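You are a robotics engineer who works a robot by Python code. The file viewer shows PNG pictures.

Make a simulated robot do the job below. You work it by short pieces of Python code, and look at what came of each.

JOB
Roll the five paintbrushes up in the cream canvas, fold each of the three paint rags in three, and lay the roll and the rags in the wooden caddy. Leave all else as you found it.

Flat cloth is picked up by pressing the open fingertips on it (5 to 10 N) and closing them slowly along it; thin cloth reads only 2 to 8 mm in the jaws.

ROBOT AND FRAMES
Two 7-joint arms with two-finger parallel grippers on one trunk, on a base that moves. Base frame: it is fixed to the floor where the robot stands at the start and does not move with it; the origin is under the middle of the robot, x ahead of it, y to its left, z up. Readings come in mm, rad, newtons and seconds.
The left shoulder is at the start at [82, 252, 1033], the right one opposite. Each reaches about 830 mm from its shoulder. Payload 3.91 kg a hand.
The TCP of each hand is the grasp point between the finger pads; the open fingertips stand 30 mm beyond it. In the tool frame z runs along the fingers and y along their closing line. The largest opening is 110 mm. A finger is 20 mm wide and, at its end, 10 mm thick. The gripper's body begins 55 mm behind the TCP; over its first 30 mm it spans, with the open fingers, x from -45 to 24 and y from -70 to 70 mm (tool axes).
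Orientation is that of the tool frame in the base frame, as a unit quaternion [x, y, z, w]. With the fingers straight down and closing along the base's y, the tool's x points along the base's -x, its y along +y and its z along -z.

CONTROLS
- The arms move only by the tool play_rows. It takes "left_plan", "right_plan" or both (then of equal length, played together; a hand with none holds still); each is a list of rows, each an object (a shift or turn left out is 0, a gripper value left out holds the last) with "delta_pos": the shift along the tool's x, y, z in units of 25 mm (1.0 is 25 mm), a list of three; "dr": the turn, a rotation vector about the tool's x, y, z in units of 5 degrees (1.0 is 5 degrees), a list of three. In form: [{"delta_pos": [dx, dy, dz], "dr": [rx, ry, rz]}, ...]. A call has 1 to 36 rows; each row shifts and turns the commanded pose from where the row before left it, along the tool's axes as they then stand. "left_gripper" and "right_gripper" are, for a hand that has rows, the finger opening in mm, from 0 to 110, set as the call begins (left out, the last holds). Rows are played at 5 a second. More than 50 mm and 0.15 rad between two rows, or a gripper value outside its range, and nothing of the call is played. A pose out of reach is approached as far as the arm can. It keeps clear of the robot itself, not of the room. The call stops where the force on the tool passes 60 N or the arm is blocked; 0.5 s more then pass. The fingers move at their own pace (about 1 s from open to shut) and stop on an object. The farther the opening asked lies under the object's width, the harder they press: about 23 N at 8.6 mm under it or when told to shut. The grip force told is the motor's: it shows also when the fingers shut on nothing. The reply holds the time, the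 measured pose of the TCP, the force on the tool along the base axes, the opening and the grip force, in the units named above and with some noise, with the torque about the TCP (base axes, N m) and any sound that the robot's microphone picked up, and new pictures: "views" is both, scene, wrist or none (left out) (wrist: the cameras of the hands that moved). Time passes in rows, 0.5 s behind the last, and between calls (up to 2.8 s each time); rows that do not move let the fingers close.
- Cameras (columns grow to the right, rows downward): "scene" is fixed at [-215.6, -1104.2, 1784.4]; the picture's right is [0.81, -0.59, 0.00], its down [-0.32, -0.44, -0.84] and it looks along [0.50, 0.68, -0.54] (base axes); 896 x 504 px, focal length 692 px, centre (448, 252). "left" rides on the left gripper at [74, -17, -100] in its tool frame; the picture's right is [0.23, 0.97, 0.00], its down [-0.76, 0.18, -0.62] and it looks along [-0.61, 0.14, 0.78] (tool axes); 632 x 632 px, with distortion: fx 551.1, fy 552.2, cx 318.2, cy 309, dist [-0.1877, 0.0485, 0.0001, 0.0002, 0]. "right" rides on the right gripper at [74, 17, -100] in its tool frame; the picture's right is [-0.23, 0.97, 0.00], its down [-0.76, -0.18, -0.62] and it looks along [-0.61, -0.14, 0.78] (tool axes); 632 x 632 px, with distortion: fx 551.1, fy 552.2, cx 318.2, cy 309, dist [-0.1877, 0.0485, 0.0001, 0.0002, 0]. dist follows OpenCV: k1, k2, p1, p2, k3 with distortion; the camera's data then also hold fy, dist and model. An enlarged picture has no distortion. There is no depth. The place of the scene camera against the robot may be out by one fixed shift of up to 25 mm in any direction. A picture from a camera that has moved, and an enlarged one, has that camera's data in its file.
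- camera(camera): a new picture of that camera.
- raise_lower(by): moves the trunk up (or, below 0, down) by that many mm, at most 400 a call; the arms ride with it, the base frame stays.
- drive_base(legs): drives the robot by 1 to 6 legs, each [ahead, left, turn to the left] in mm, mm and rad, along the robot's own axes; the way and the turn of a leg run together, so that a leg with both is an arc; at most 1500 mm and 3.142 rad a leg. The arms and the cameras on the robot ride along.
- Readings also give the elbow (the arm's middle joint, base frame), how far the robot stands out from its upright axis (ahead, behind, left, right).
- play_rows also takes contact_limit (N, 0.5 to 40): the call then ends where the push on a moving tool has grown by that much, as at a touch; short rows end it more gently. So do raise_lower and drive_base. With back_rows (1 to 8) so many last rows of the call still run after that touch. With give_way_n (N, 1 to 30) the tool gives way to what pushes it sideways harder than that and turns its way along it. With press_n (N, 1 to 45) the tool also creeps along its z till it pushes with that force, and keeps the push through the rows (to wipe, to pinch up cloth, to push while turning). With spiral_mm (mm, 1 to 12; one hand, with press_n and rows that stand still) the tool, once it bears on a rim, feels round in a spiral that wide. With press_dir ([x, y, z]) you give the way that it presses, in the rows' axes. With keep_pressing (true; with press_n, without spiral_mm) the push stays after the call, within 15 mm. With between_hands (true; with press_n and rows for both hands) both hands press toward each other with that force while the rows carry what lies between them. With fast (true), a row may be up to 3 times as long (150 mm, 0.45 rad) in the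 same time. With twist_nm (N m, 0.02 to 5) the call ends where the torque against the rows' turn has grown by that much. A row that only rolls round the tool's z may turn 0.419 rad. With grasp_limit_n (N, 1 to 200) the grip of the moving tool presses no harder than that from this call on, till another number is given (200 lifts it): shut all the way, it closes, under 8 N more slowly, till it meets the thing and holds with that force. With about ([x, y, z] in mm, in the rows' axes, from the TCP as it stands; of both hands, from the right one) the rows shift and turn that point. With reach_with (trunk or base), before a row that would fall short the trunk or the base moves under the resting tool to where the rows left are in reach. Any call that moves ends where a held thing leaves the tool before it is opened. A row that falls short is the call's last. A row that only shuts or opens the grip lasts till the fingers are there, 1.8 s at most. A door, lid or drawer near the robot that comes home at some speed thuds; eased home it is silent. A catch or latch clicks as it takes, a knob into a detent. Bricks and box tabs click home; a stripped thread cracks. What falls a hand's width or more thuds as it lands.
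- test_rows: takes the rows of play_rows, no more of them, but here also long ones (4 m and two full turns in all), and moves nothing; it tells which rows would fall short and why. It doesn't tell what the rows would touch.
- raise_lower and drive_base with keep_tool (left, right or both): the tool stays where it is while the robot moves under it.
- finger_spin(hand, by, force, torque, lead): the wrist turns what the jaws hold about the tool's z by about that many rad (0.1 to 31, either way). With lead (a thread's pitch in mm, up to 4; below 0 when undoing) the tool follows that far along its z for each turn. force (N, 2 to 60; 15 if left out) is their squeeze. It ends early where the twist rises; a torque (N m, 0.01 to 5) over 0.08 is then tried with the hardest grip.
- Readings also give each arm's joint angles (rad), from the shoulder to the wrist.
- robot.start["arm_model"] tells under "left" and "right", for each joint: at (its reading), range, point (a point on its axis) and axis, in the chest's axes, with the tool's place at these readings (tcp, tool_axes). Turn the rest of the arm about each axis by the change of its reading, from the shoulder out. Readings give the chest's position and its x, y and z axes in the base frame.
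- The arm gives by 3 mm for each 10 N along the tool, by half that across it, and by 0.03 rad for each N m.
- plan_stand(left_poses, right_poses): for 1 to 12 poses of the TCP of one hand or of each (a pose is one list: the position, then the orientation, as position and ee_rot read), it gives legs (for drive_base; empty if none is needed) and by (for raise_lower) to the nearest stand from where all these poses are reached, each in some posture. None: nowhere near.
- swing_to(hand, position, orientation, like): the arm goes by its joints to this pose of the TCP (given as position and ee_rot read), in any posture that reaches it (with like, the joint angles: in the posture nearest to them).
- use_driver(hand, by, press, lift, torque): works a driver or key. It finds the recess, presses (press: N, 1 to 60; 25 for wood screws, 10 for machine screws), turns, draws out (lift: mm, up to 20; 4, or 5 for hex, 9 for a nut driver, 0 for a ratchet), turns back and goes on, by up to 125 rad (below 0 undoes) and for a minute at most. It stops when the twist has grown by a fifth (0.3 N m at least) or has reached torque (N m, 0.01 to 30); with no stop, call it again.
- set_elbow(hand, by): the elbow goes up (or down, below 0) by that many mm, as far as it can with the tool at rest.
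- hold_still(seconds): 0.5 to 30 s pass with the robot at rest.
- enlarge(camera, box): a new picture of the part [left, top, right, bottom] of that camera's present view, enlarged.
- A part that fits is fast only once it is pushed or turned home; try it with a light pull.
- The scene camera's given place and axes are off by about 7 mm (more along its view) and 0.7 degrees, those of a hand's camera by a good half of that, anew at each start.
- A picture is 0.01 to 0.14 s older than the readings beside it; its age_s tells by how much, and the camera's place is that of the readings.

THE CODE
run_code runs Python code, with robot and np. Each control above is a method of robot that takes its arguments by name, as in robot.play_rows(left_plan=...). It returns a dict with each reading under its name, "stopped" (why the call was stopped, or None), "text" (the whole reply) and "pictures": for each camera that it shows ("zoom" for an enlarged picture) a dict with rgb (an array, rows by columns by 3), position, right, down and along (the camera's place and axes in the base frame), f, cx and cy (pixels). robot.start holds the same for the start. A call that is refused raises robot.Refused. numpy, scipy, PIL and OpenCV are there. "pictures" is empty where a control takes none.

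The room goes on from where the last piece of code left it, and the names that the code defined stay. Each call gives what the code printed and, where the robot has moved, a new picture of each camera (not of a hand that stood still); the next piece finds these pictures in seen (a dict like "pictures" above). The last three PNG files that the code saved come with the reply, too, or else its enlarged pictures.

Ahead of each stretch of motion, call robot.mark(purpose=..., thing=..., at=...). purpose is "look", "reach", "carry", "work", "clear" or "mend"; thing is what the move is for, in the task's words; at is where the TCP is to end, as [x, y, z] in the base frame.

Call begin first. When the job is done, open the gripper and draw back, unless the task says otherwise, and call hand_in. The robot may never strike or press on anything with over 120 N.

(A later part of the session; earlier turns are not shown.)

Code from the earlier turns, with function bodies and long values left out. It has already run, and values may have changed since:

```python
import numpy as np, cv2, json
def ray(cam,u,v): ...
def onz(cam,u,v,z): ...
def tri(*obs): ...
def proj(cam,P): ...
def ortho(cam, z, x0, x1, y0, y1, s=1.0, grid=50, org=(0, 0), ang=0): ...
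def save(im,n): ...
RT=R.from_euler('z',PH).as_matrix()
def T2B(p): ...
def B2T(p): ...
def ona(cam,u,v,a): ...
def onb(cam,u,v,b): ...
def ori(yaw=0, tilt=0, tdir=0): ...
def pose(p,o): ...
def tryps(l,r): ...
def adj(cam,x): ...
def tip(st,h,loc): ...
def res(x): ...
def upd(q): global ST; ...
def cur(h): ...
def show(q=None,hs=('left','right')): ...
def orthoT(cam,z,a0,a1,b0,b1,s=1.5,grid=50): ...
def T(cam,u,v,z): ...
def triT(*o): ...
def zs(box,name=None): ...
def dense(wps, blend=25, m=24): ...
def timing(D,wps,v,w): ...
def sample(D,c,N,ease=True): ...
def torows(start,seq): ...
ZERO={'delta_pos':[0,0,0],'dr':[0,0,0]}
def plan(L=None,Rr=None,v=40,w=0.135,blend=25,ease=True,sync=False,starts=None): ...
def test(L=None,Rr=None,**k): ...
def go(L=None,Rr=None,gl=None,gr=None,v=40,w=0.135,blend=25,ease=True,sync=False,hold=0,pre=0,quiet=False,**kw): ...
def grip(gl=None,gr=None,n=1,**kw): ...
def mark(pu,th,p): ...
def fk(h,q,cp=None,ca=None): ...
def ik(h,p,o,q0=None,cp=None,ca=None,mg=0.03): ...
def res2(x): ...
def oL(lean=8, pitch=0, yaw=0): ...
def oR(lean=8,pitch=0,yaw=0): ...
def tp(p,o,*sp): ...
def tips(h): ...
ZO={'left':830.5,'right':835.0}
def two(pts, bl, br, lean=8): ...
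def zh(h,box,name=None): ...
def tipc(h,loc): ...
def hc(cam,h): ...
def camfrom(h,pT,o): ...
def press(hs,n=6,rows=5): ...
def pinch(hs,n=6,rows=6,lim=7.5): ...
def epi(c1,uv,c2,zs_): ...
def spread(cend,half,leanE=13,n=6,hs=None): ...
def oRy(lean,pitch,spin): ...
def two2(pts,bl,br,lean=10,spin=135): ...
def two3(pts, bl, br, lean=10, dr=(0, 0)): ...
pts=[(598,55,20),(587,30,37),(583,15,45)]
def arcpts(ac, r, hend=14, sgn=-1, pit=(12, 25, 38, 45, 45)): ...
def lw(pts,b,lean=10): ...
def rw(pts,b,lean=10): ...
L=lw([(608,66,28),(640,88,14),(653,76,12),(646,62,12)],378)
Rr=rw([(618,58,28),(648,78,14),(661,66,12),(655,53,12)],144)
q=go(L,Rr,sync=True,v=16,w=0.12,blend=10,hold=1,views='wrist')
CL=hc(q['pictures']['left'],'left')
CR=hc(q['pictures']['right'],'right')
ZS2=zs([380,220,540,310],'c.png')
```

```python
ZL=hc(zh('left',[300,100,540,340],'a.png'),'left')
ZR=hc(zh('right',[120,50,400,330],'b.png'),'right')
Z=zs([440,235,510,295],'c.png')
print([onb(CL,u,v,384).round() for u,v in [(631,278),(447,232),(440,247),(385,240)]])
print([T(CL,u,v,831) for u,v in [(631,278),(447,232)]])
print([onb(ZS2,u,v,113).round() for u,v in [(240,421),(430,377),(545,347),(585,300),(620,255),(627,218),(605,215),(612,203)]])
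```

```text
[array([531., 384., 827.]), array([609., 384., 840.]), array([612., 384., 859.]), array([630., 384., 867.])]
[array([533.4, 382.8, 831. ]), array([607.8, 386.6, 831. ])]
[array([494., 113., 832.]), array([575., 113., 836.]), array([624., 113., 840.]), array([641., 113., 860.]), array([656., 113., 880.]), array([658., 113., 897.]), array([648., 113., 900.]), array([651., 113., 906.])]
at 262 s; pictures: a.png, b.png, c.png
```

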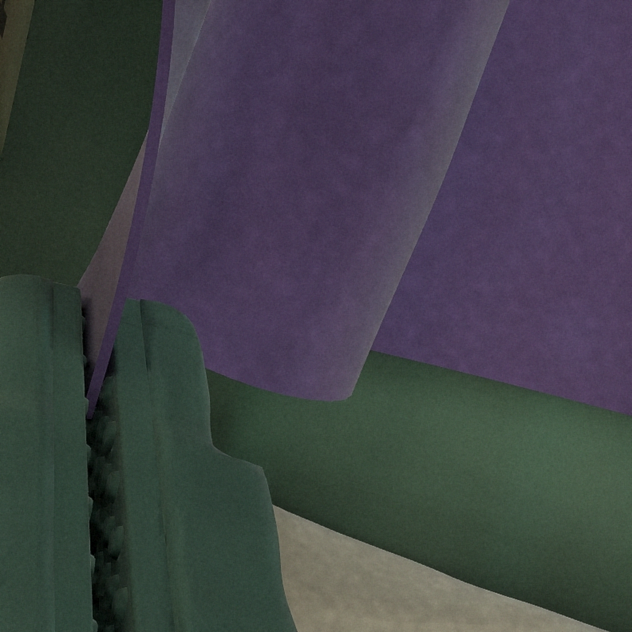

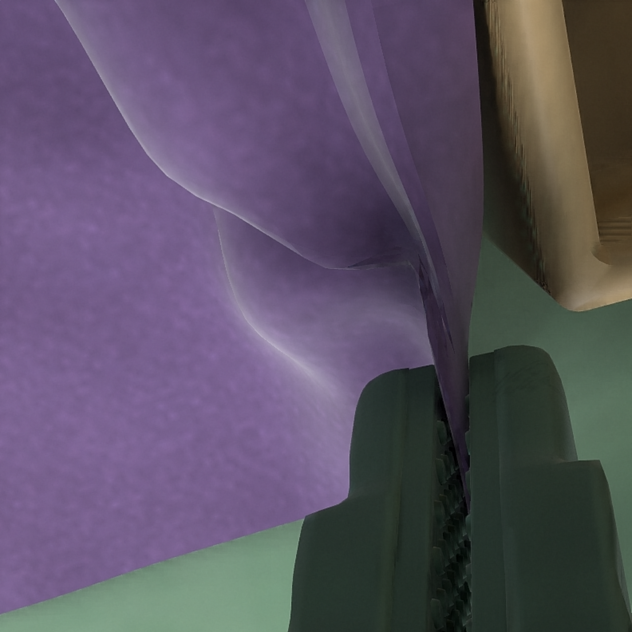

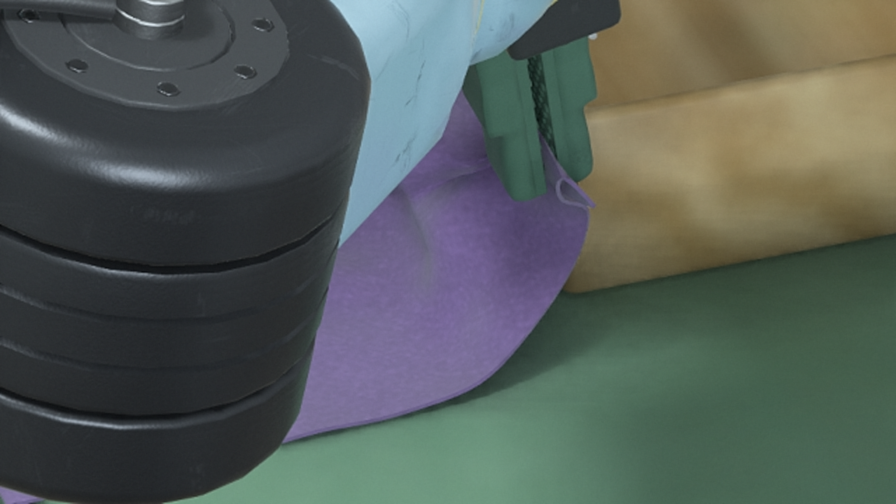

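```python
L=lw([(667,82,12),(657,69,12)]+arcpts(648,68)[1:],378)
Rr=rw([(667,66,12),(663,56,12)]+arcpts(656,57)[1:],144)
print([ (p[0]+30*B2T(p[1].as_matrix()[:,2])).round() for p in L])
mark('work','purple rag: fold first third',L[-1][0])
q=go(L[:1],Rr[:1],sync=True,v=14,w=0.12,blend=8,quiet=True,views='wrist')
save(np.hstack([q['pictures'][h]['rgb'] for h in ('left','right')]),'a.png')
q=go(L[1:],Rr[1:],sync=True,v=14,w=0.12,blend=8,hold=1,views='wrist')
CL=hc(q['pictures']['left'],'left');CR=hc(q['pictures']['right'],'right')
ZS2=zs([420,235,510,300],'c.png')
```

```text
[array([667., 378., 912.]), array([657., 378., 900.]), array([630., 378., 896.]), array([606., 378., 884.]), array([590., 378., 867.]), array([581., 378., 844.])]
left T [560.7 383.9 866.1] z [0.69, -0.17, -0.7] x [-0.12, -0.99, 0.12] F [0.2 0.8 0.3] w 1.7 gf 23.4 elb [ 365.  690. 1129.] q [1.915, 0.86, -2.065, 2.211, -2.857, 1.033, 0.227]
right T [579.7 139.5 871.1] z [0.7, 0.17, -0.7] x [-0.12, 0.99, 0.12] F [-0.4  0.2  0.2] w 2.7 gf 22.7 elb [ 412. -196. 1054.] q [1.639, 0.539, -1.695, 2.04, -2.789, 1.295, 0.079]
at 266 s; pictures: scene, right, left, a.png, c.png
```

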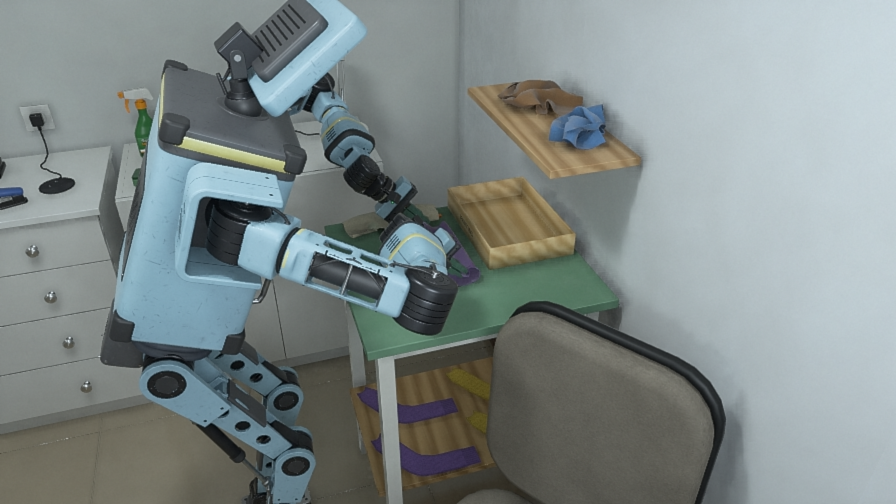

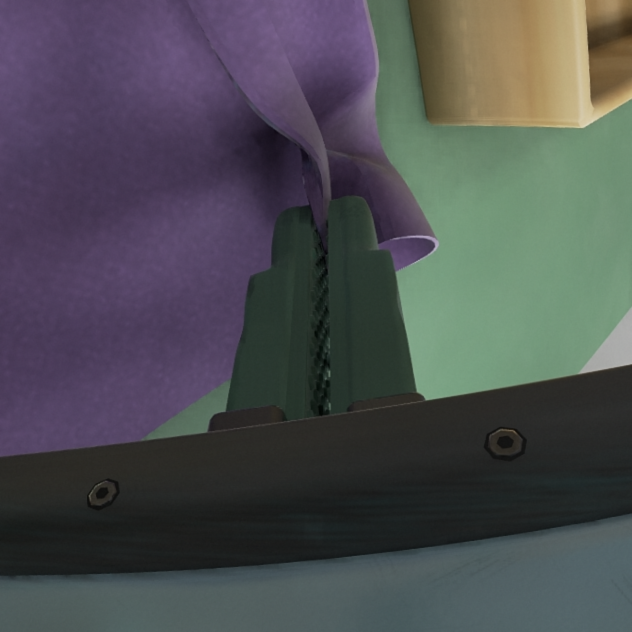

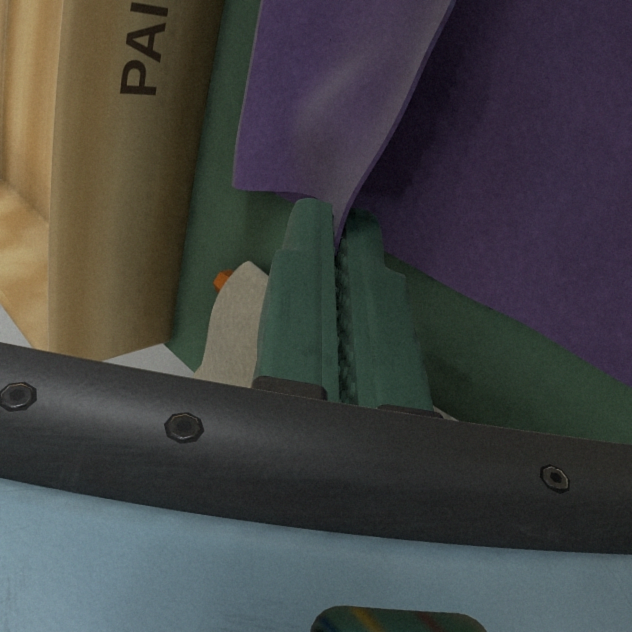

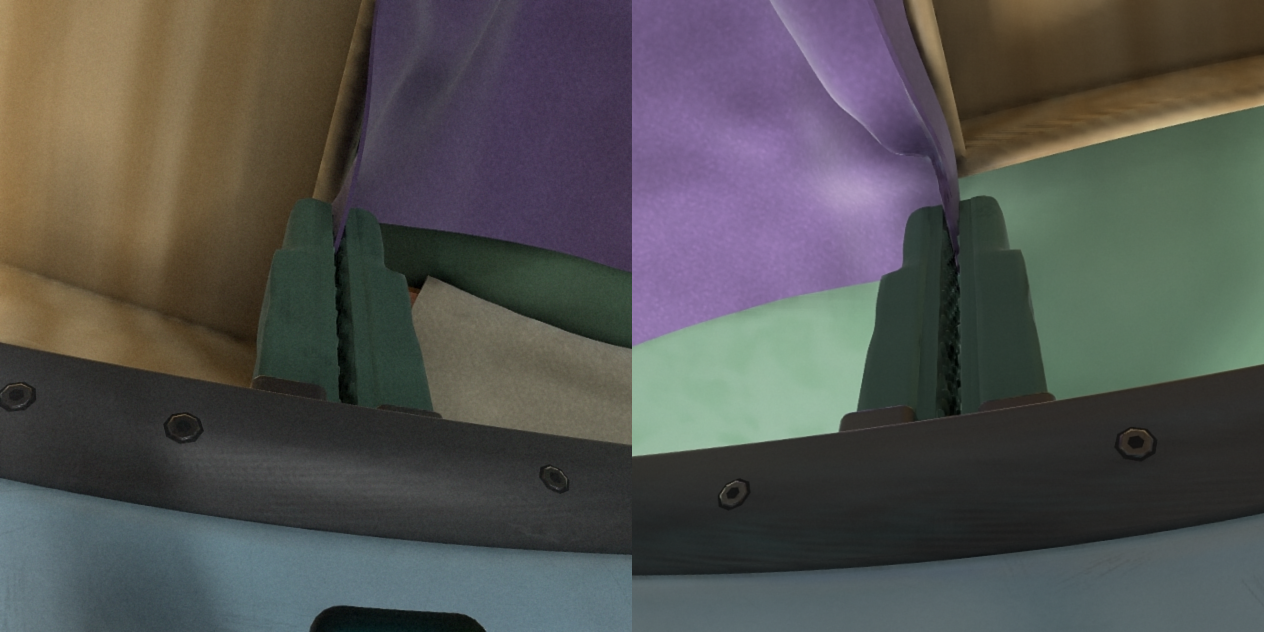

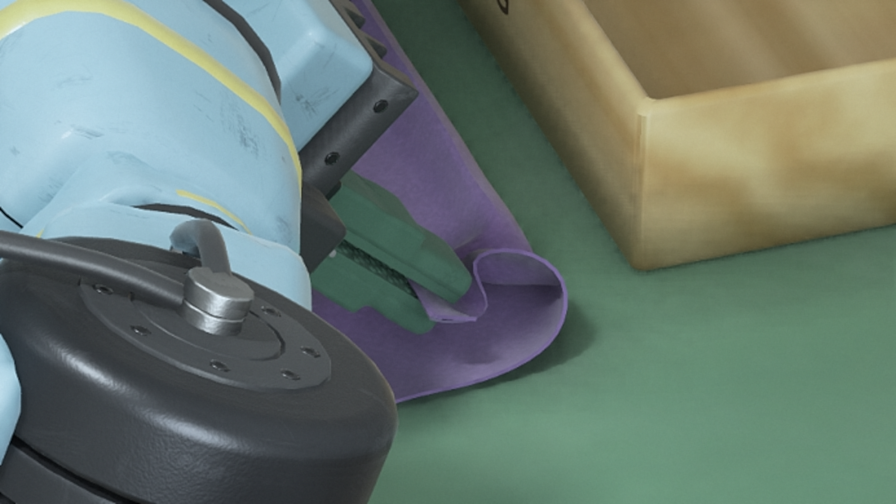

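```python
print('far',[T(CL,u,v,836) for u,v in [(232,186),(262,0)]])
print('edge',[T(CL,u,v,845) for u,v in [(456,0),(400,120)]])
print('R far',[T(CR,u,v,841) for u,v in [(367,0),(378,80),(382,150),(438,243)]],'edge',[T(CR,u,v,845) for u,v in [(188,0),(240,90)]])
print([onb(ZS2,u,v,113).round() for u,v in [(400,402),(500,375),(550,340),(567,300),(545,262),(500,250),(475,265),(485,300),(475,318)]])
```

```text
far [array([634.5, 384.7, 836. ]), array([636.2, 324. , 836. ])]
edge [array([564. , 315.4, 845. ]), array([569.7, 344.4, 845. ])]
R far [array([642.7, 200.4, 841. ]), array([640.6, 177.1, 841. ]), array([636.5, 156.2, 841. ]), array([656.4, 115.7, 841. ])] edge [array([581.8, 208.8, 845. ]), array([588.8, 186.4, 845. ])]
[array([580., 113., 836.]), array([611., 113., 839.]), array([626., 113., 849.]), array([631., 113., 862.]), array([624., 113., 877.]), array([610., 113., 884.]), array([602., 113., 881.]), array([605., 113., 867.]), array([602., 113., 862.])]
at 266 s; pictures: none, as the robot has not moved
```

```python
mark('clear','purple rag',[540,378,880])
L=lw([(581,17,45),(560,27,40)],379);Rr=rw([(597,17,45),(572,27,40)],141)
q=go(L,Rr,gl=16,gr=16,sync=True,v=14,pre=1,quiet=True)
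L=lw([(530,50,18),(500,45,0)],358);Rr=rw([(538,50,18),(506,45,0)],136)
mark('reach','purple rag free edge',L[-1][0])
q=go(L,Rr,gl=44,gr=44,sync=True,v=25,hold=1,views='wrist')
CL=hc(q['pictures']['left'],'left');CR=hc(q['pictures']['right'],'right')
ZS2=zs([400,225,510,305],'c.png')
```

```text
left T [499.7 362.7 904.7] z [0.0, -0.17, -0.99] x [-0.0, -0.99, 0.17] F [0.4 0.4 0.2] w 43.9 gf 0.2 elb [ 388.  665. 1191.] q [2.154, 0.768, -1.988, 2.068, -1.562, 1.082, -0.312]
right T [506.1 131.3 910.5] z [-0.01, 0.18, -0.98] x [-0.0, 0.98, 0.18] F [ 0.1 -0.2 -0.6] w 43.9 gf 0.1 elb [ 423. -199. 1092.] q [1.749, 0.553, -1.482, 1.953, -1.742, 1.435, -0.185]
at 270 s; pictures: scene, right, left, c.png
```

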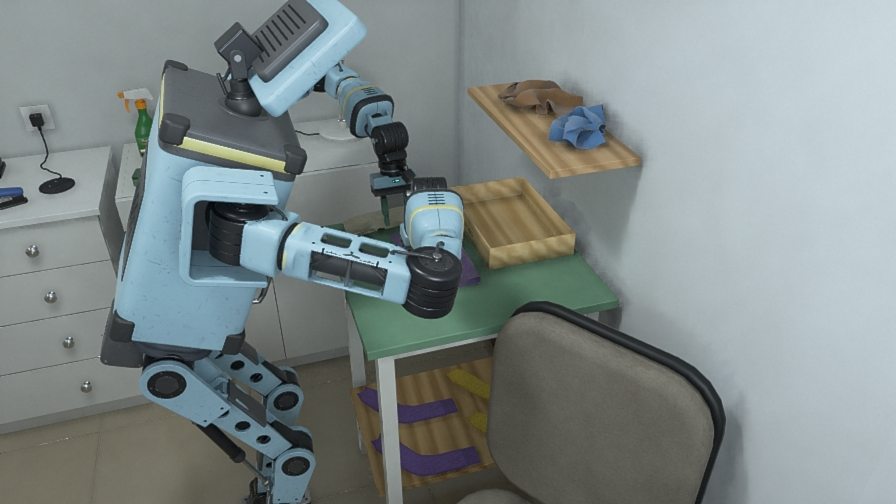

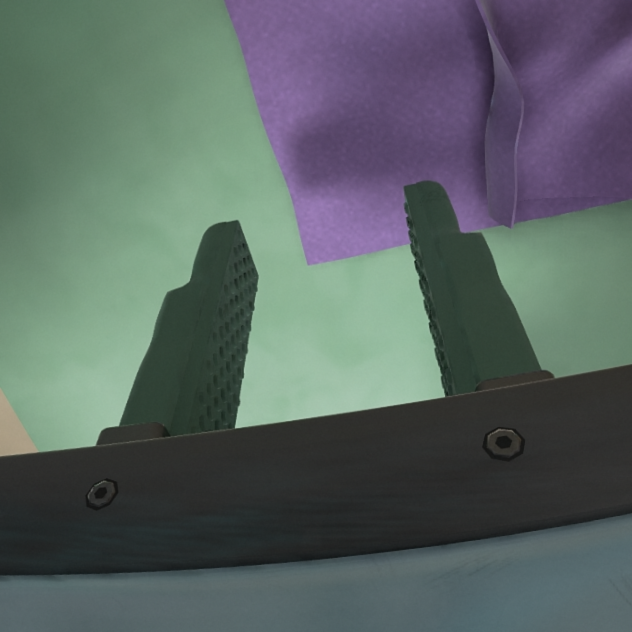

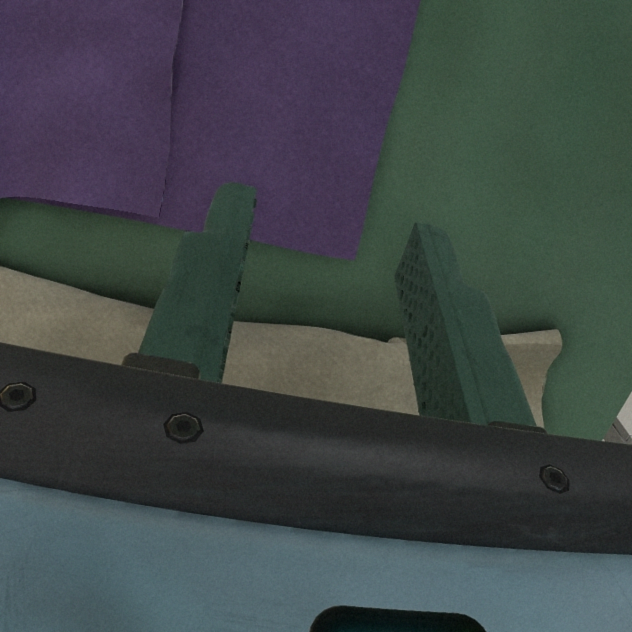

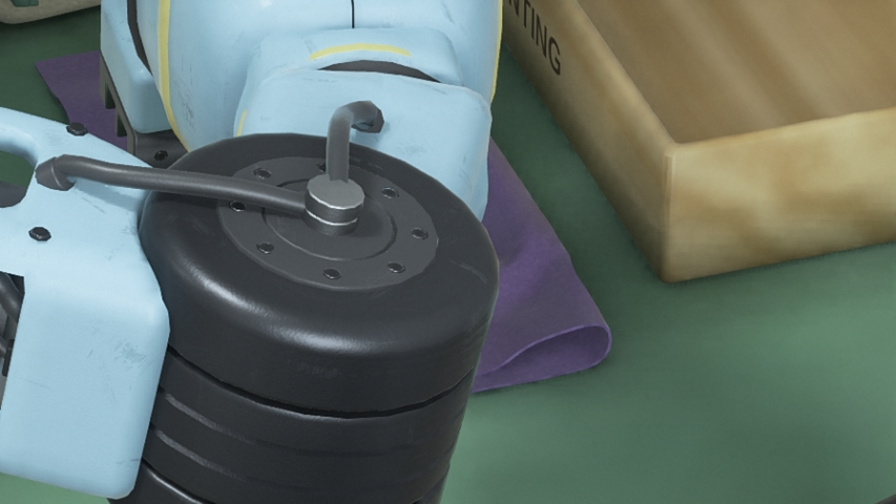

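```python
print('L edge2',[T(CL,u,v,831) for u,v in [(355,260),(385,135),(420,0)]],'edge1',[T(CL,u,v,833) for u,v in [(159,218),(172,80),(184,0)]])
print('R edge2',[T(CR,u,v,836) for u,v in [(307,265),(270,145),(225,0)]],'edge1',[T(CR,u,v,838) for u,v in [(487,215),(487,130),(492,60),(477,0)]],T(CR,512,228,850))
print([onb(ZS2,u,v,113).round() for u,v in [(475,393),(590,368),(612,340),(600,326),(540,338),(480,378)]])
```

```text
L edge2 [array([481.9, 381.2, 831. ]), array([483.3, 335.1, 831. ]), array([483.7, 291.3, 831. ])] edge1 [array([553.4, 378.8, 833. ]), array([554.5, 331.7, 833. ]), array([554.3, 307. , 833. ])]
R edge2 [array([490.9, 109.9, 836. ]), array([489. , 155.5, 836. ]), array([486.9, 203.6, 836. ])] edge1 [array([557.4, 116.8, 838. ]), array([560.5, 146.2, 838. ]), array([564.9, 168.1, 838. ]), array([562.7, 186.9, 838. ])] [563.  115.4 850. ]
[array([581., 113., 835.]), array([625., 113., 836.]), array([633., 113., 847.]), array([628., 113., 854.]), array([605., 113., 854.]), array([583., 113., 841.])]
at 270 s; pictures: none, as the robot has not moved
```

```python
def pinch2(hs,shift=(18,0),n=6,rows=6,lim=7.5,**kw):
    k={}
    for h in hs:
        M=RT.T@cur(h)[1].as_matrix();d=M.T@np.array([shift[0],shift[1],0.])/25/5
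        k[h+'_plan']=[{'delta_pos':d.tolist(),'dr':[0,0,0]}]*5+[ZERO]*(rows-5);k[h+'_gripper']=0
    q=upd(robot.play_rows(**k,press_n=n,grasp_limit_n=lim,**kw));show(q,hs);print([tips(h).round(1) for h in hs]);return q
L=lw([(498,4,0)],366,8);Rr=rw([(506,4,0)],126,8)
mark('reach','purple rag free edge',L[-1][0])
q=go(L,Rr,sync=True,v=16,quiet=True)
press(['left','right'],6,3)
q=pinch2(['left','right'],rows=7,views='wrist')
```

```text
left T [498.2 369.2 860.5] z [0.0, -0.14, -0.99] x [-0.0, -0.99, 0.14] F [-0.5  0.8  5. ] w 43.9 gf 0.1 elb [ 394.  660. 1172.] q [2.082, 0.744, -2.047, 2.032, -1.662, 1.028, -0.293]
right T [506.1 122.2 866.1] z [0.01, 0.13, -0.99] x [0.01, 0.99, 0.13] F [ 0.5 -1.6  6. ] w 43.9 gf 0.4 elb [ 418. -199. 1073.] q [1.688, 0.552, -1.543, 1.925, -1.845, 1.403, -0.187]
[array([498.3, 364.9, 830.8]), array([506.4, 126.2, 836.4])]
left T [515.7 369.6 860.6] z [0.01, -0.14, -0.99] x [-0.0, -0.99, 0.14] F [ 0.4 -0.1  4.4] w 4.8 gf 3.3 elb [ 397.  655. 1170.] q [2.075, 0.726, -2.032, 1.97, -1.635, 1.037, -0.34]
right T [524.  122.3 866.1] z [0.01, 0.13, -0.99] x [-0.0, 0.99, 0.13] F [1.1 0.2 5.5] w 5.8 gf 4.1 elb [ 421. -194. 1074.] q [1.696, 0.534, -1.534, 1.857, -1.824, 1.401, -0.248]
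[array([516. , 365.4, 830.9]), array([524.2, 126.3, 836.4])]
at 275 s; pictures: scene, right, left
```

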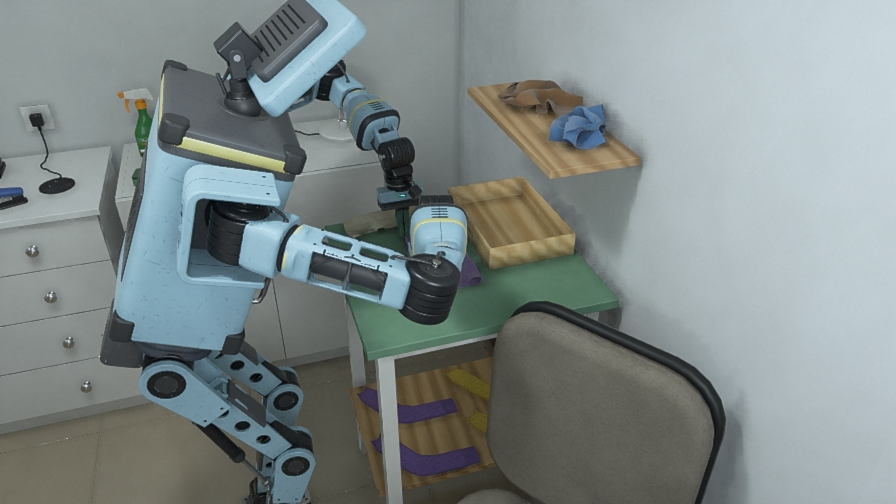

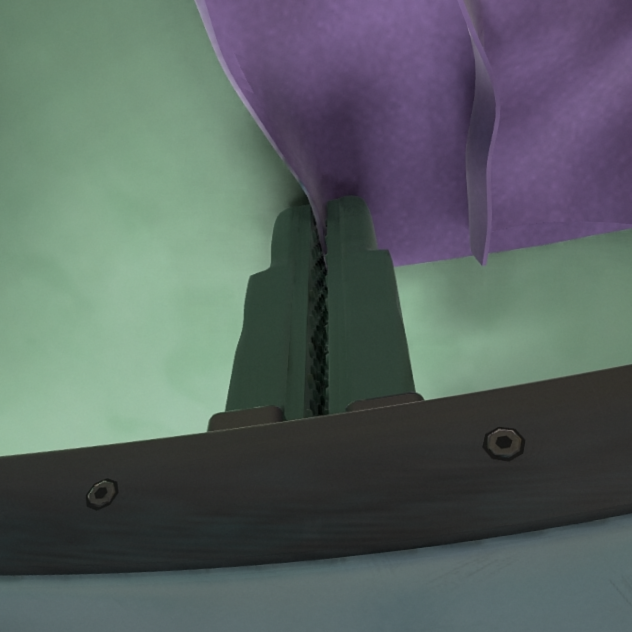

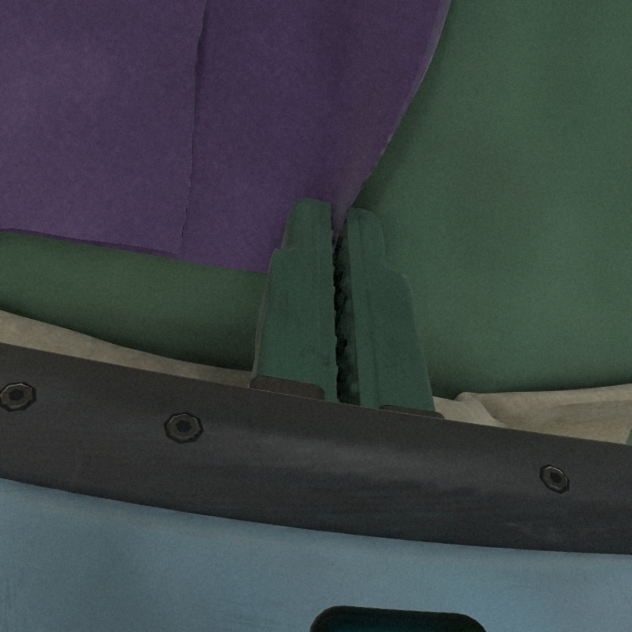

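```python
CL=hc(q['pictures']['left'],'left');CR=hc(q['pictures']['right'],'right')
print('L edge1',[T(CL,u,v,833) for u,v in [(181,253),(195,100),(205,0)]])
print('R edge1',[T(CR,u,v,838) for u,v in [(470,255),(468,170),(475,60),(460,0)]])
q=grip(0,0,2,grasp_limit_n=20)
ZS2=zs([420,235,510,300],'c.png')
print([onb(ZS2,u,v,113).round() for u,v in [(600,330)]])
```

```text
L edge1 [array([554.4, 378.5, 833. ]), array([555.8, 337.3, 833. ]), array([556.9, 314.1, 833. ])]
R edge1 [array([561.4, 112.2, 838. ]), array([563.4, 136.3, 838. ]), array([568.4, 163. , 838. ]), array([566.8, 177.1, 838. ])]
left T [515.7 369.5 860.5] z [0.01, -0.14, -0.99] x [-0.0, -0.99, 0.14] F [-0.3  0.6  4.5] w 2.4 gf 21.0 elb [ 397.  655. 1170.] q [2.075, 0.724, -2.032, 1.97, -1.637, 1.037, -0.339]
right T [523.5 122.5 866.1] z [0.01, 0.13, -0.99] x [0.0, 0.99, 0.13] F [-0.7 -1.   6.1] w 2.7 gf 23.0 elb [ 421. -194. 1074.] q [1.695, 0.534, -1.534, 1.862, -1.829, 1.4, -0.237]
[array([642., 113., 849.])]
at 275 s; pictures: scene, c.png
```

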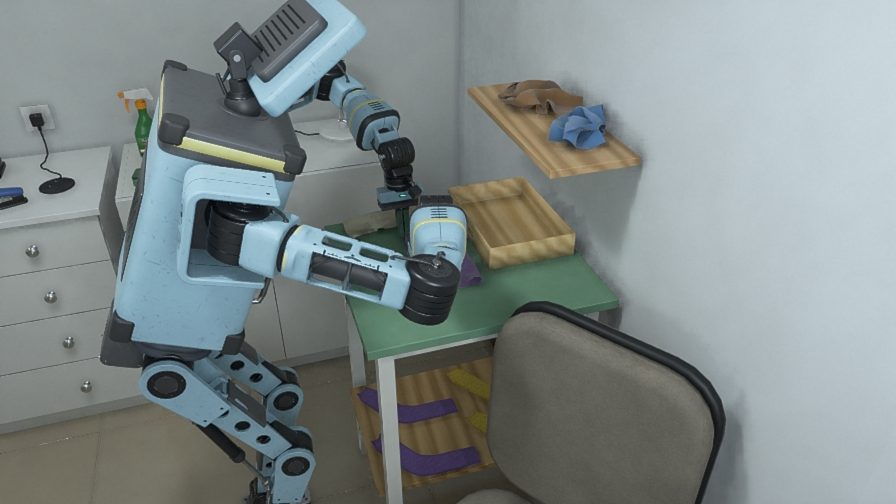

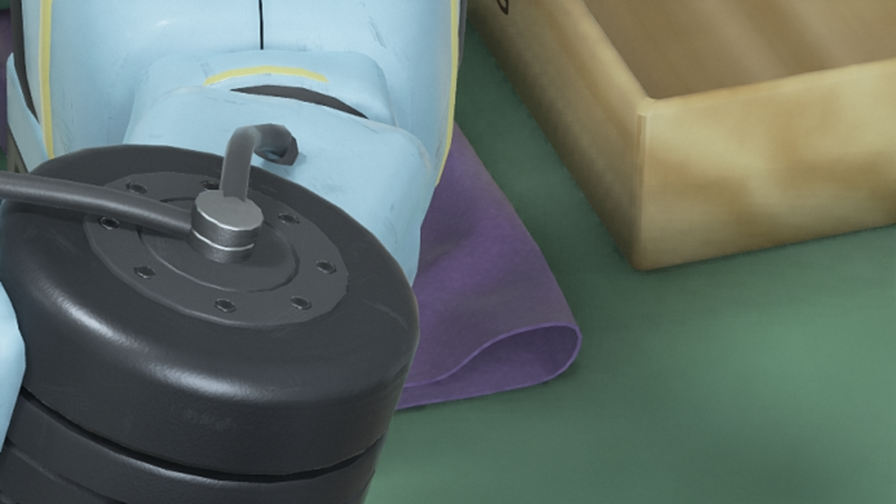

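```python
def arc2(ac,r,hend=17):
    th_end=np.degrees(np.arccos(hend/r));out=[]
    for th,p in zip((-55,-25,5,35,th_end),(3,0,-8,-16,-20)):
        out.append((ac+r*np.sin(np.radians(th)),r*np.cos(np.radians(th)),p))
    return out
L=lw(arc2(553,39),367,8);Rr=rw(arc2(560,39),125,8)
mark('work','purple rag: fold last third',L[-1][0])
q=go(L,Rr,sync=True,v=12,blend=6,hold=1,views='wrist')
CL=hc(q['pictures']['left'],'left');CR=hc(q['pictures']['right'],'right')
ZS2=zs([420,235,510,300],'c.png')
```

```text
left T [597.9 371.  872. ] z [-0.34, -0.15, -0.93] x [0.05, -0.99, 0.14] F [0.1 0.3 0.1] w 2.4 gf 20.7 elb [ 438.  584. 1148.] q [1.977, 0.485, -1.913, 1.293, -1.126, 1.391, -0.846]
right T [605.3 121.5 877.2] z [-0.34, 0.14, -0.93] x [0.05, 0.99, 0.13] F [ 0.2  0.1 -0.5] w 2.4 gf 23.1 elb [ 449. -118. 1081.] q [1.73, 0.293, -1.452, 1.157, -1.457, 1.628, -0.691]
at 278 s; pictures: scene, right, left, c.png
```

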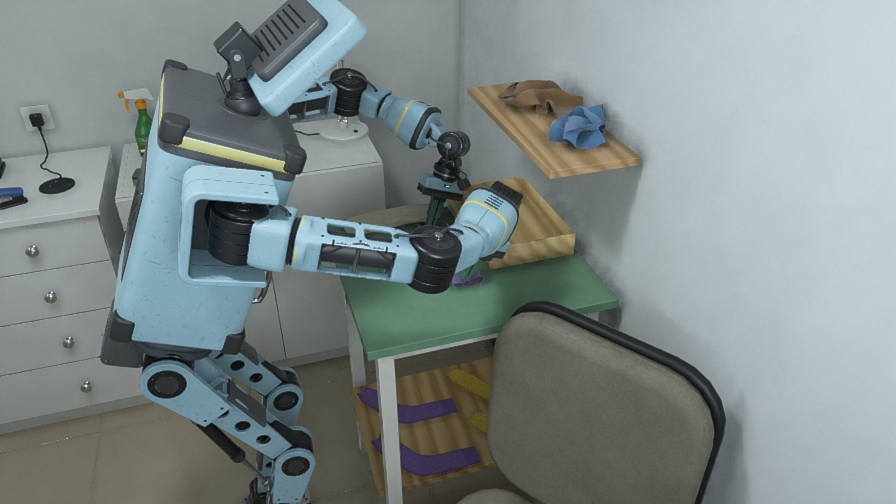

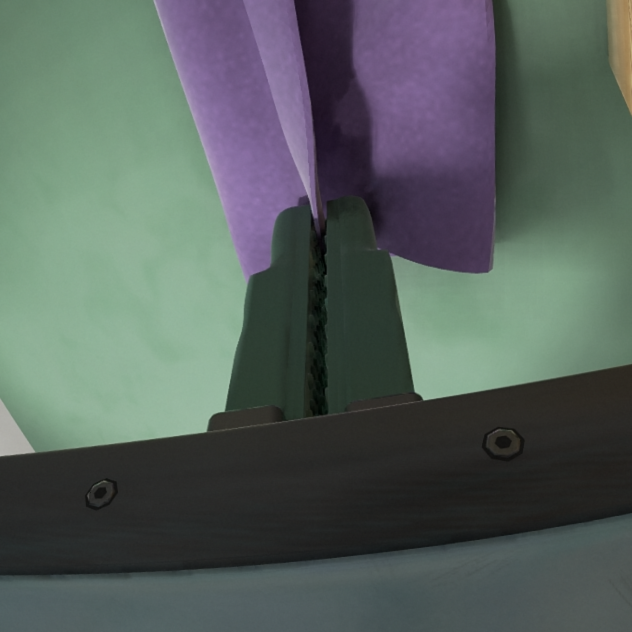

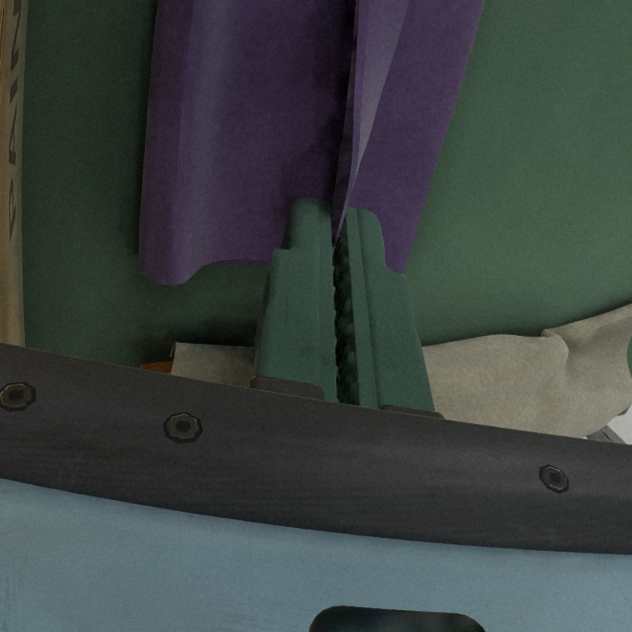

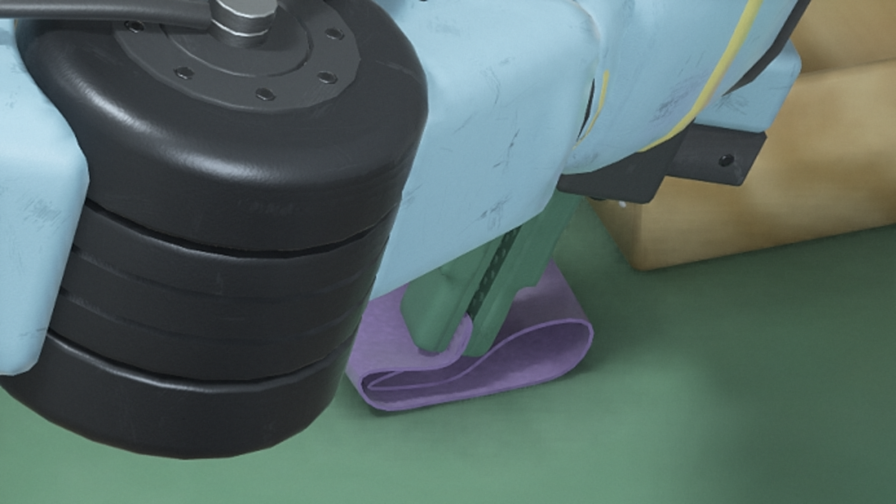

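```python
L=lw([(592,19,-20),(603,25,-17),(622,32,-10),(615,110,0)],367,8);Rr=rw([(599,19,-20),(610,25,-17),(629,32,-10),(620,110,0)],125,8)
mark('clear','purple rag',L[-1][0])
q=go(L,Rr,gl=24,gr=24,sync=True,v=16,blend=8,pre=1,hold=0,views='wrist')
CL=hc(q['pictures']['left'],'left');CR=hc(q['pictures']['right'],'right')
ZS2=zs([420,235,510,300],'b.png')
ZSH=zs([480,65,630,165],'c.png')
```

```text
left T [615.9 371.2 970.5] z [0.0, -0.13, -0.99] x [0.0, -0.99, 0.13] F [0.4 0.3 0.1] w 24.5 gf 0.1 elb [ 413.  623. 1216.] q [2.208, 0.616, -1.899, 1.604, -1.316, 1.257, -0.649]
right T [621.  120.5 975. ] z [-0.0, 0.14, -0.99] x [0.0, 0.99, 0.14] F [-0.1 -0.  -0.4] w 23.5 gf 0.1 elb [ 446. -159. 1135.] q [1.885, 0.421, -1.417, 1.494, -1.609, 1.553, -0.503]
at 281 s; pictures: scene, right, left, b.png, c.png
```

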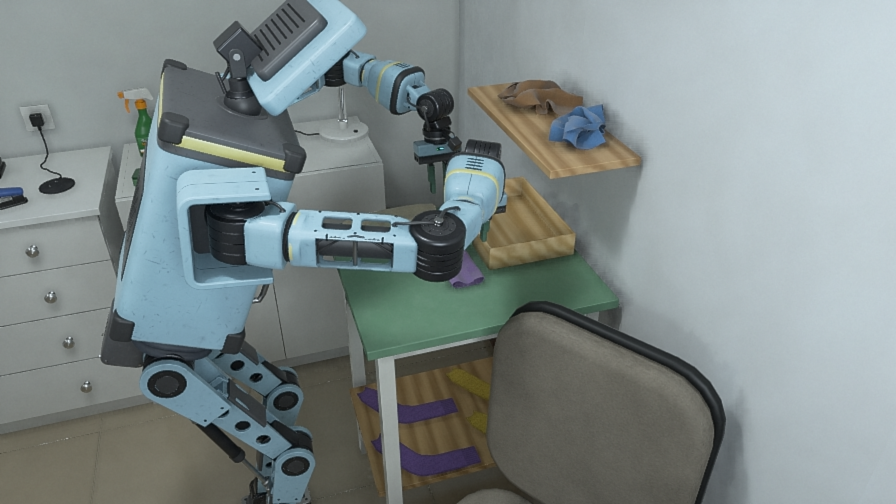

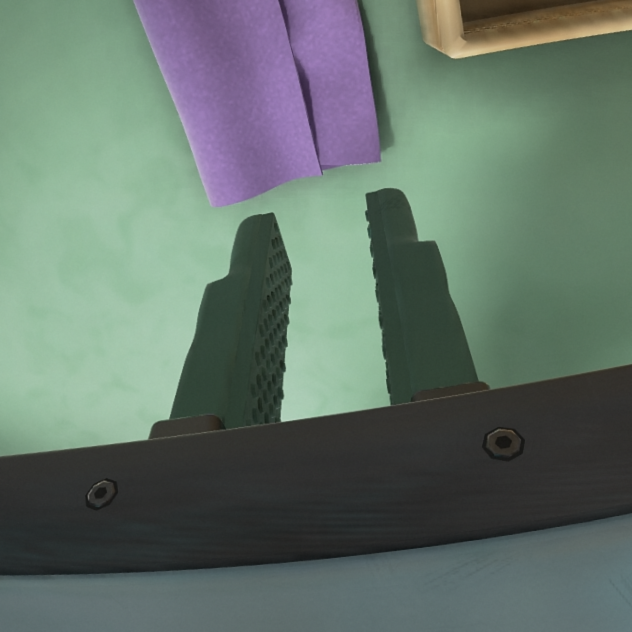

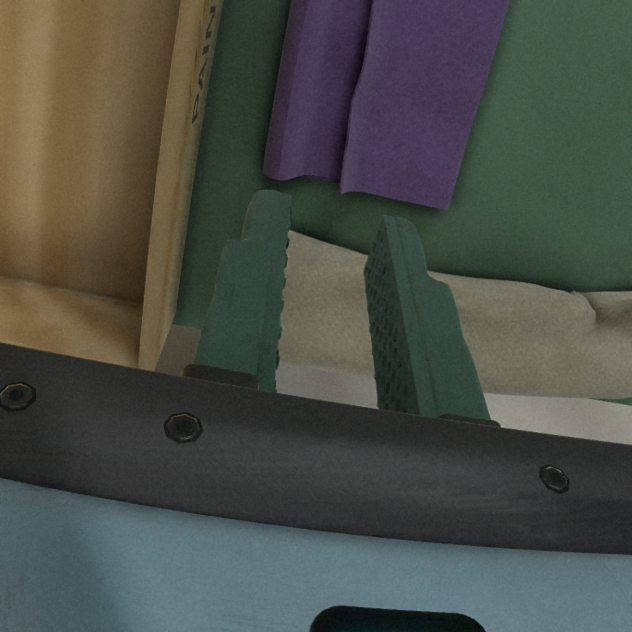

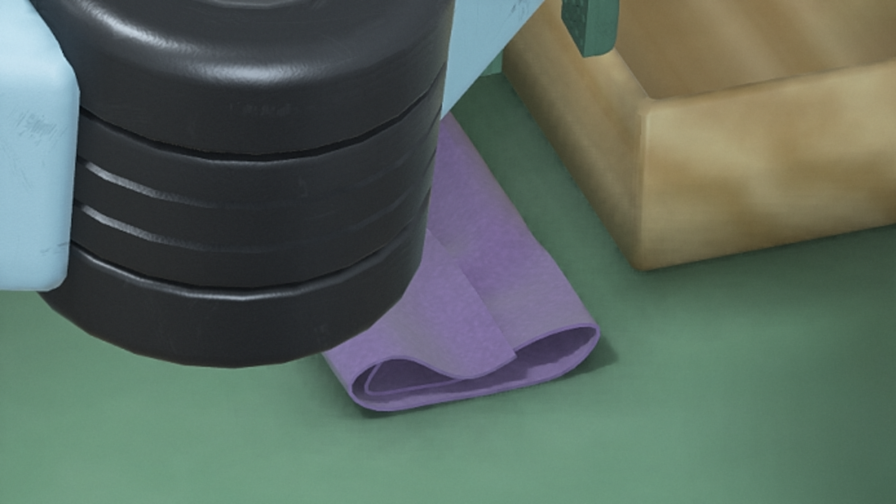

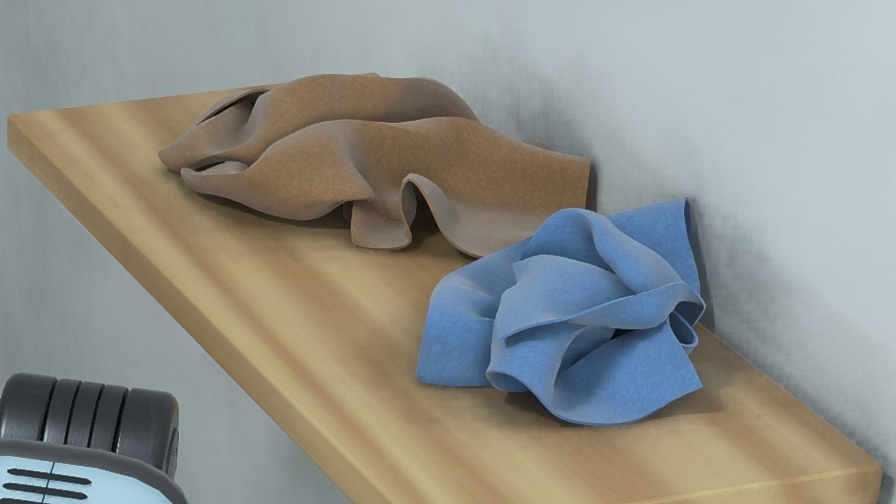

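```python
print('L',[T(CL,u,v,z) for u,v,z in [(449,210,836),(511,0,836),(341,192,838),(372,0,838),(263,172,840),(291,0,840)]])
print('R',[T(CR,u,v,z) for u,v,z in [(211,205,843),(135,0,843),(321,175,843),(280,0,843),(381,161,845),(356,0,845)]])
ZB=zs([545,95,615,155],'a.png')
ZBr=zs([495,70,590,125],'b.png')
for n,uv in dict(c1=(417,381),c2=(703,386),c3=(688,197),c4=(497,337),c5=(513,264)).items():
    print(n,[T(ZSH,*uv,z).tolist() for z in (1168,1190,1215)])
for n,uv in dict(c1=(158,153),c2=(182,170),c3=(588,159),c4=(351,240),c5=(378,74)).items():
    print(n,[T(ZSH,*uv,z).tolist() for z in (1168,1190,1215)])
print([T(ZSH,*uv,1168).tolist() for uv in [(8,115),(200,308),(390,503),(880,465)]])
```

```text
L [array([548.7, 384.8, 836. ]), array([552.3, 289.2, 836. ]), array([601.1, 387.2, 838. ]), array([608.5, 304.9, 838. ]), array([637.5, 385. , 840. ]), array([640.1, 312.3, 840. ])]
R [array([559.4, 108.3, 843. ]), array([555.6, 202.2, 843. ]), array([612.7, 110.7, 843. ]), array([613.4, 186.2, 843. ]), array([640.1, 111.9, 845. ]), array([643. , 179.3, 845. ])]
c1 [[775.3, 118.1, 1168.0], [752.0, 72.9, 1190.0], [725.5, 21.5, 1215.0]]
c2 [[887.1, 78.3, 1168.0], [859.6, 34.6, 1190.0], [828.4, -15.1, 1215.0]]
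c3 [[987.5, 273.7, 1168.0], [956.2, 222.7, 1190.0], [920.8, 164.8, 1215.0]]
c4 [[827.9, 150.1, 1168.0], [802.6, 103.7, 1190.0], [773.9, 51.0, 1215.0]]
c5 [[871.6, 222.8, 1168.0], [844.7, 173.7, 1190.0], [814.1, 117.9, 1215.0]]
c1 [[771.3, 400.5, 1168.0], [748.2, 344.7, 1190.0], [721.9, 281.4, 1215.0]]
c2 [[773.8, 375.8, 1168.0], [750.6, 321.0, 1190.0], [724.2, 258.7, 1215.0]]
c3 [[966.0, 332.7, 1168.0], [935.6, 279.5, 1190.0], [901.0, 219.1, 1215.0]]
c4 [[814.0, 270.5, 1168.0], [789.2, 219.6, 1190.0], [761.1, 161.8, 1215.0]]
c5 [[920.6, 474.1, 1168.0], [891.9, 415.6, 1190.0], [859.3, 349.2, 1215.0]]
[[720.1, 471.5, 1168.0], [718.3, 217.0, 1168.0], [715.5, 14.9, 1168.0], [916.5, -11.2, 1168.0]]
at 281 s; pictures: a.png, b.png
```

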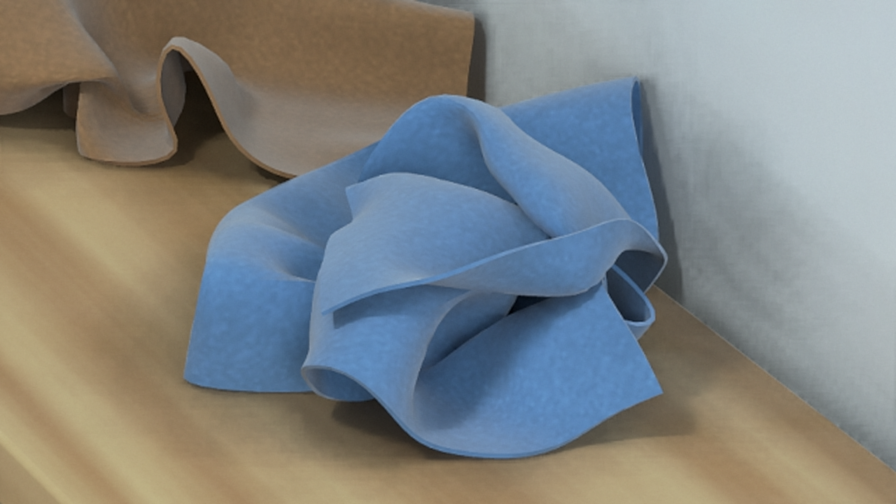

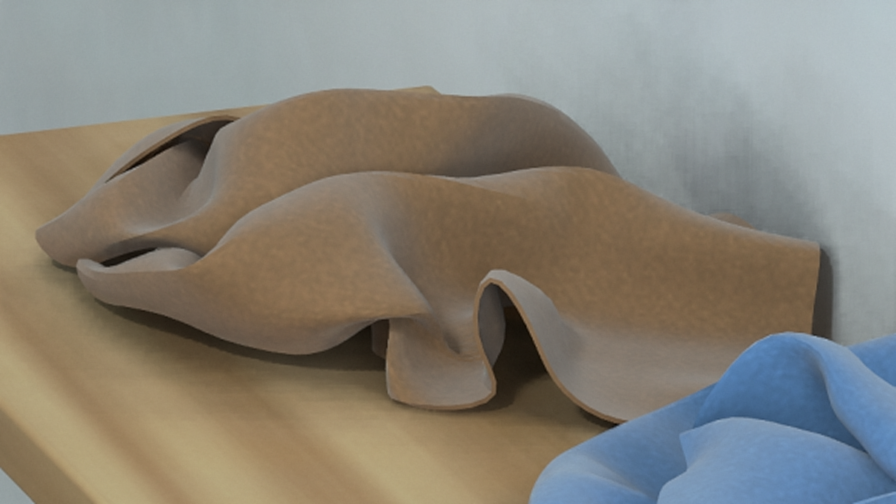

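```python
oB=oR(5,58,15);print((RT.T@oB.as_matrix()).round(2))
pB=np.array([660,25,1285.])
Rr=[(np.array([590,90,1100.]),oR(7,25,5)),(np.array([610,45,1240.]),oR(5,50,12)),(pB,oB)]
L=[(np.array([570,390,1020.]),oL(40,0,-5)),(np.array([530,385,1050.]),oL(80,0,-10))]
test(L,Rr)
c=camfrom('right',pB,oB);print(proj(c,np.array([T2B(p) for p in [(780,60,1210),(887,78,1168),(775,118,1168),(910,150,1220)]])).round())
```

```text
[[-0.33  0.51  0.79]
 [ 0.94  0.14  0.3 ]
 [ 0.05  0.85 -0.53]]
every row is in reach
[[334. 121.]
 [371.  85.]
 [246.   5.]
 [456. -39.]]
at 281 s; pictures: scene
```

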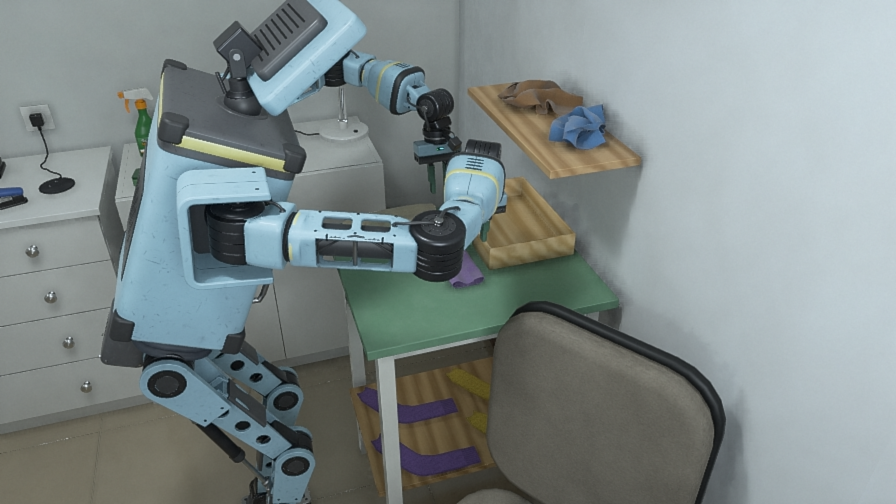

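```python
oB=oR(5,58,18);pB=np.array([665,62,1288.])
c=camfrom('right',pB,oB);print(proj(c,np.array([T2B(p) for p in [(780,60,1210),(887,78,1168),(775,118,1168),(910,150,1220)]])).round())
Rr=[(np.array([590,100,1100.]),oR(7,25,5)),(np.array([612,70,1240.]),oR(5,50,14)),(pB,oB)]
mark('reach','blue rag corner',[775,60,1215])
q=go(L,Rr,gl=36,gr=30,blend=50,hold=1,views='wrist')
CR=hc(q['pictures']['right'],'right')
ZR=hc(zh('right',[170,0,530,360],'b.png'),'right')
```

```text
[[330. 216.]
 [368. 161.]
 [247.  96.]
 [454.  44.]]
left T [ 530.2  385.  1051. ] z [-0.17, -0.97, -0.17] x [-0.03, -0.17, 0.98] F [0.5 0.9 0.7] w 35.4 gf 0.2 elb [ 305.  735. 1116.] q [1.702, 1.089, -1.429, 1.759, -0.305, 1.07, -1.573]
right T [ 664.9   61.6 1287.9] z [0.77, 0.35, -0.53] x [-0.38, 0.92, 0.05] F [-0.2  0.3 -0.3] w 30.6 gf 0.1 elb [ 393. -244. 1239.] q [2.232, 0.703, -1.187, 1.782, -1.916, 1.271, -0.806]
at 284 s; pictures: scene, right, left, b.png
```

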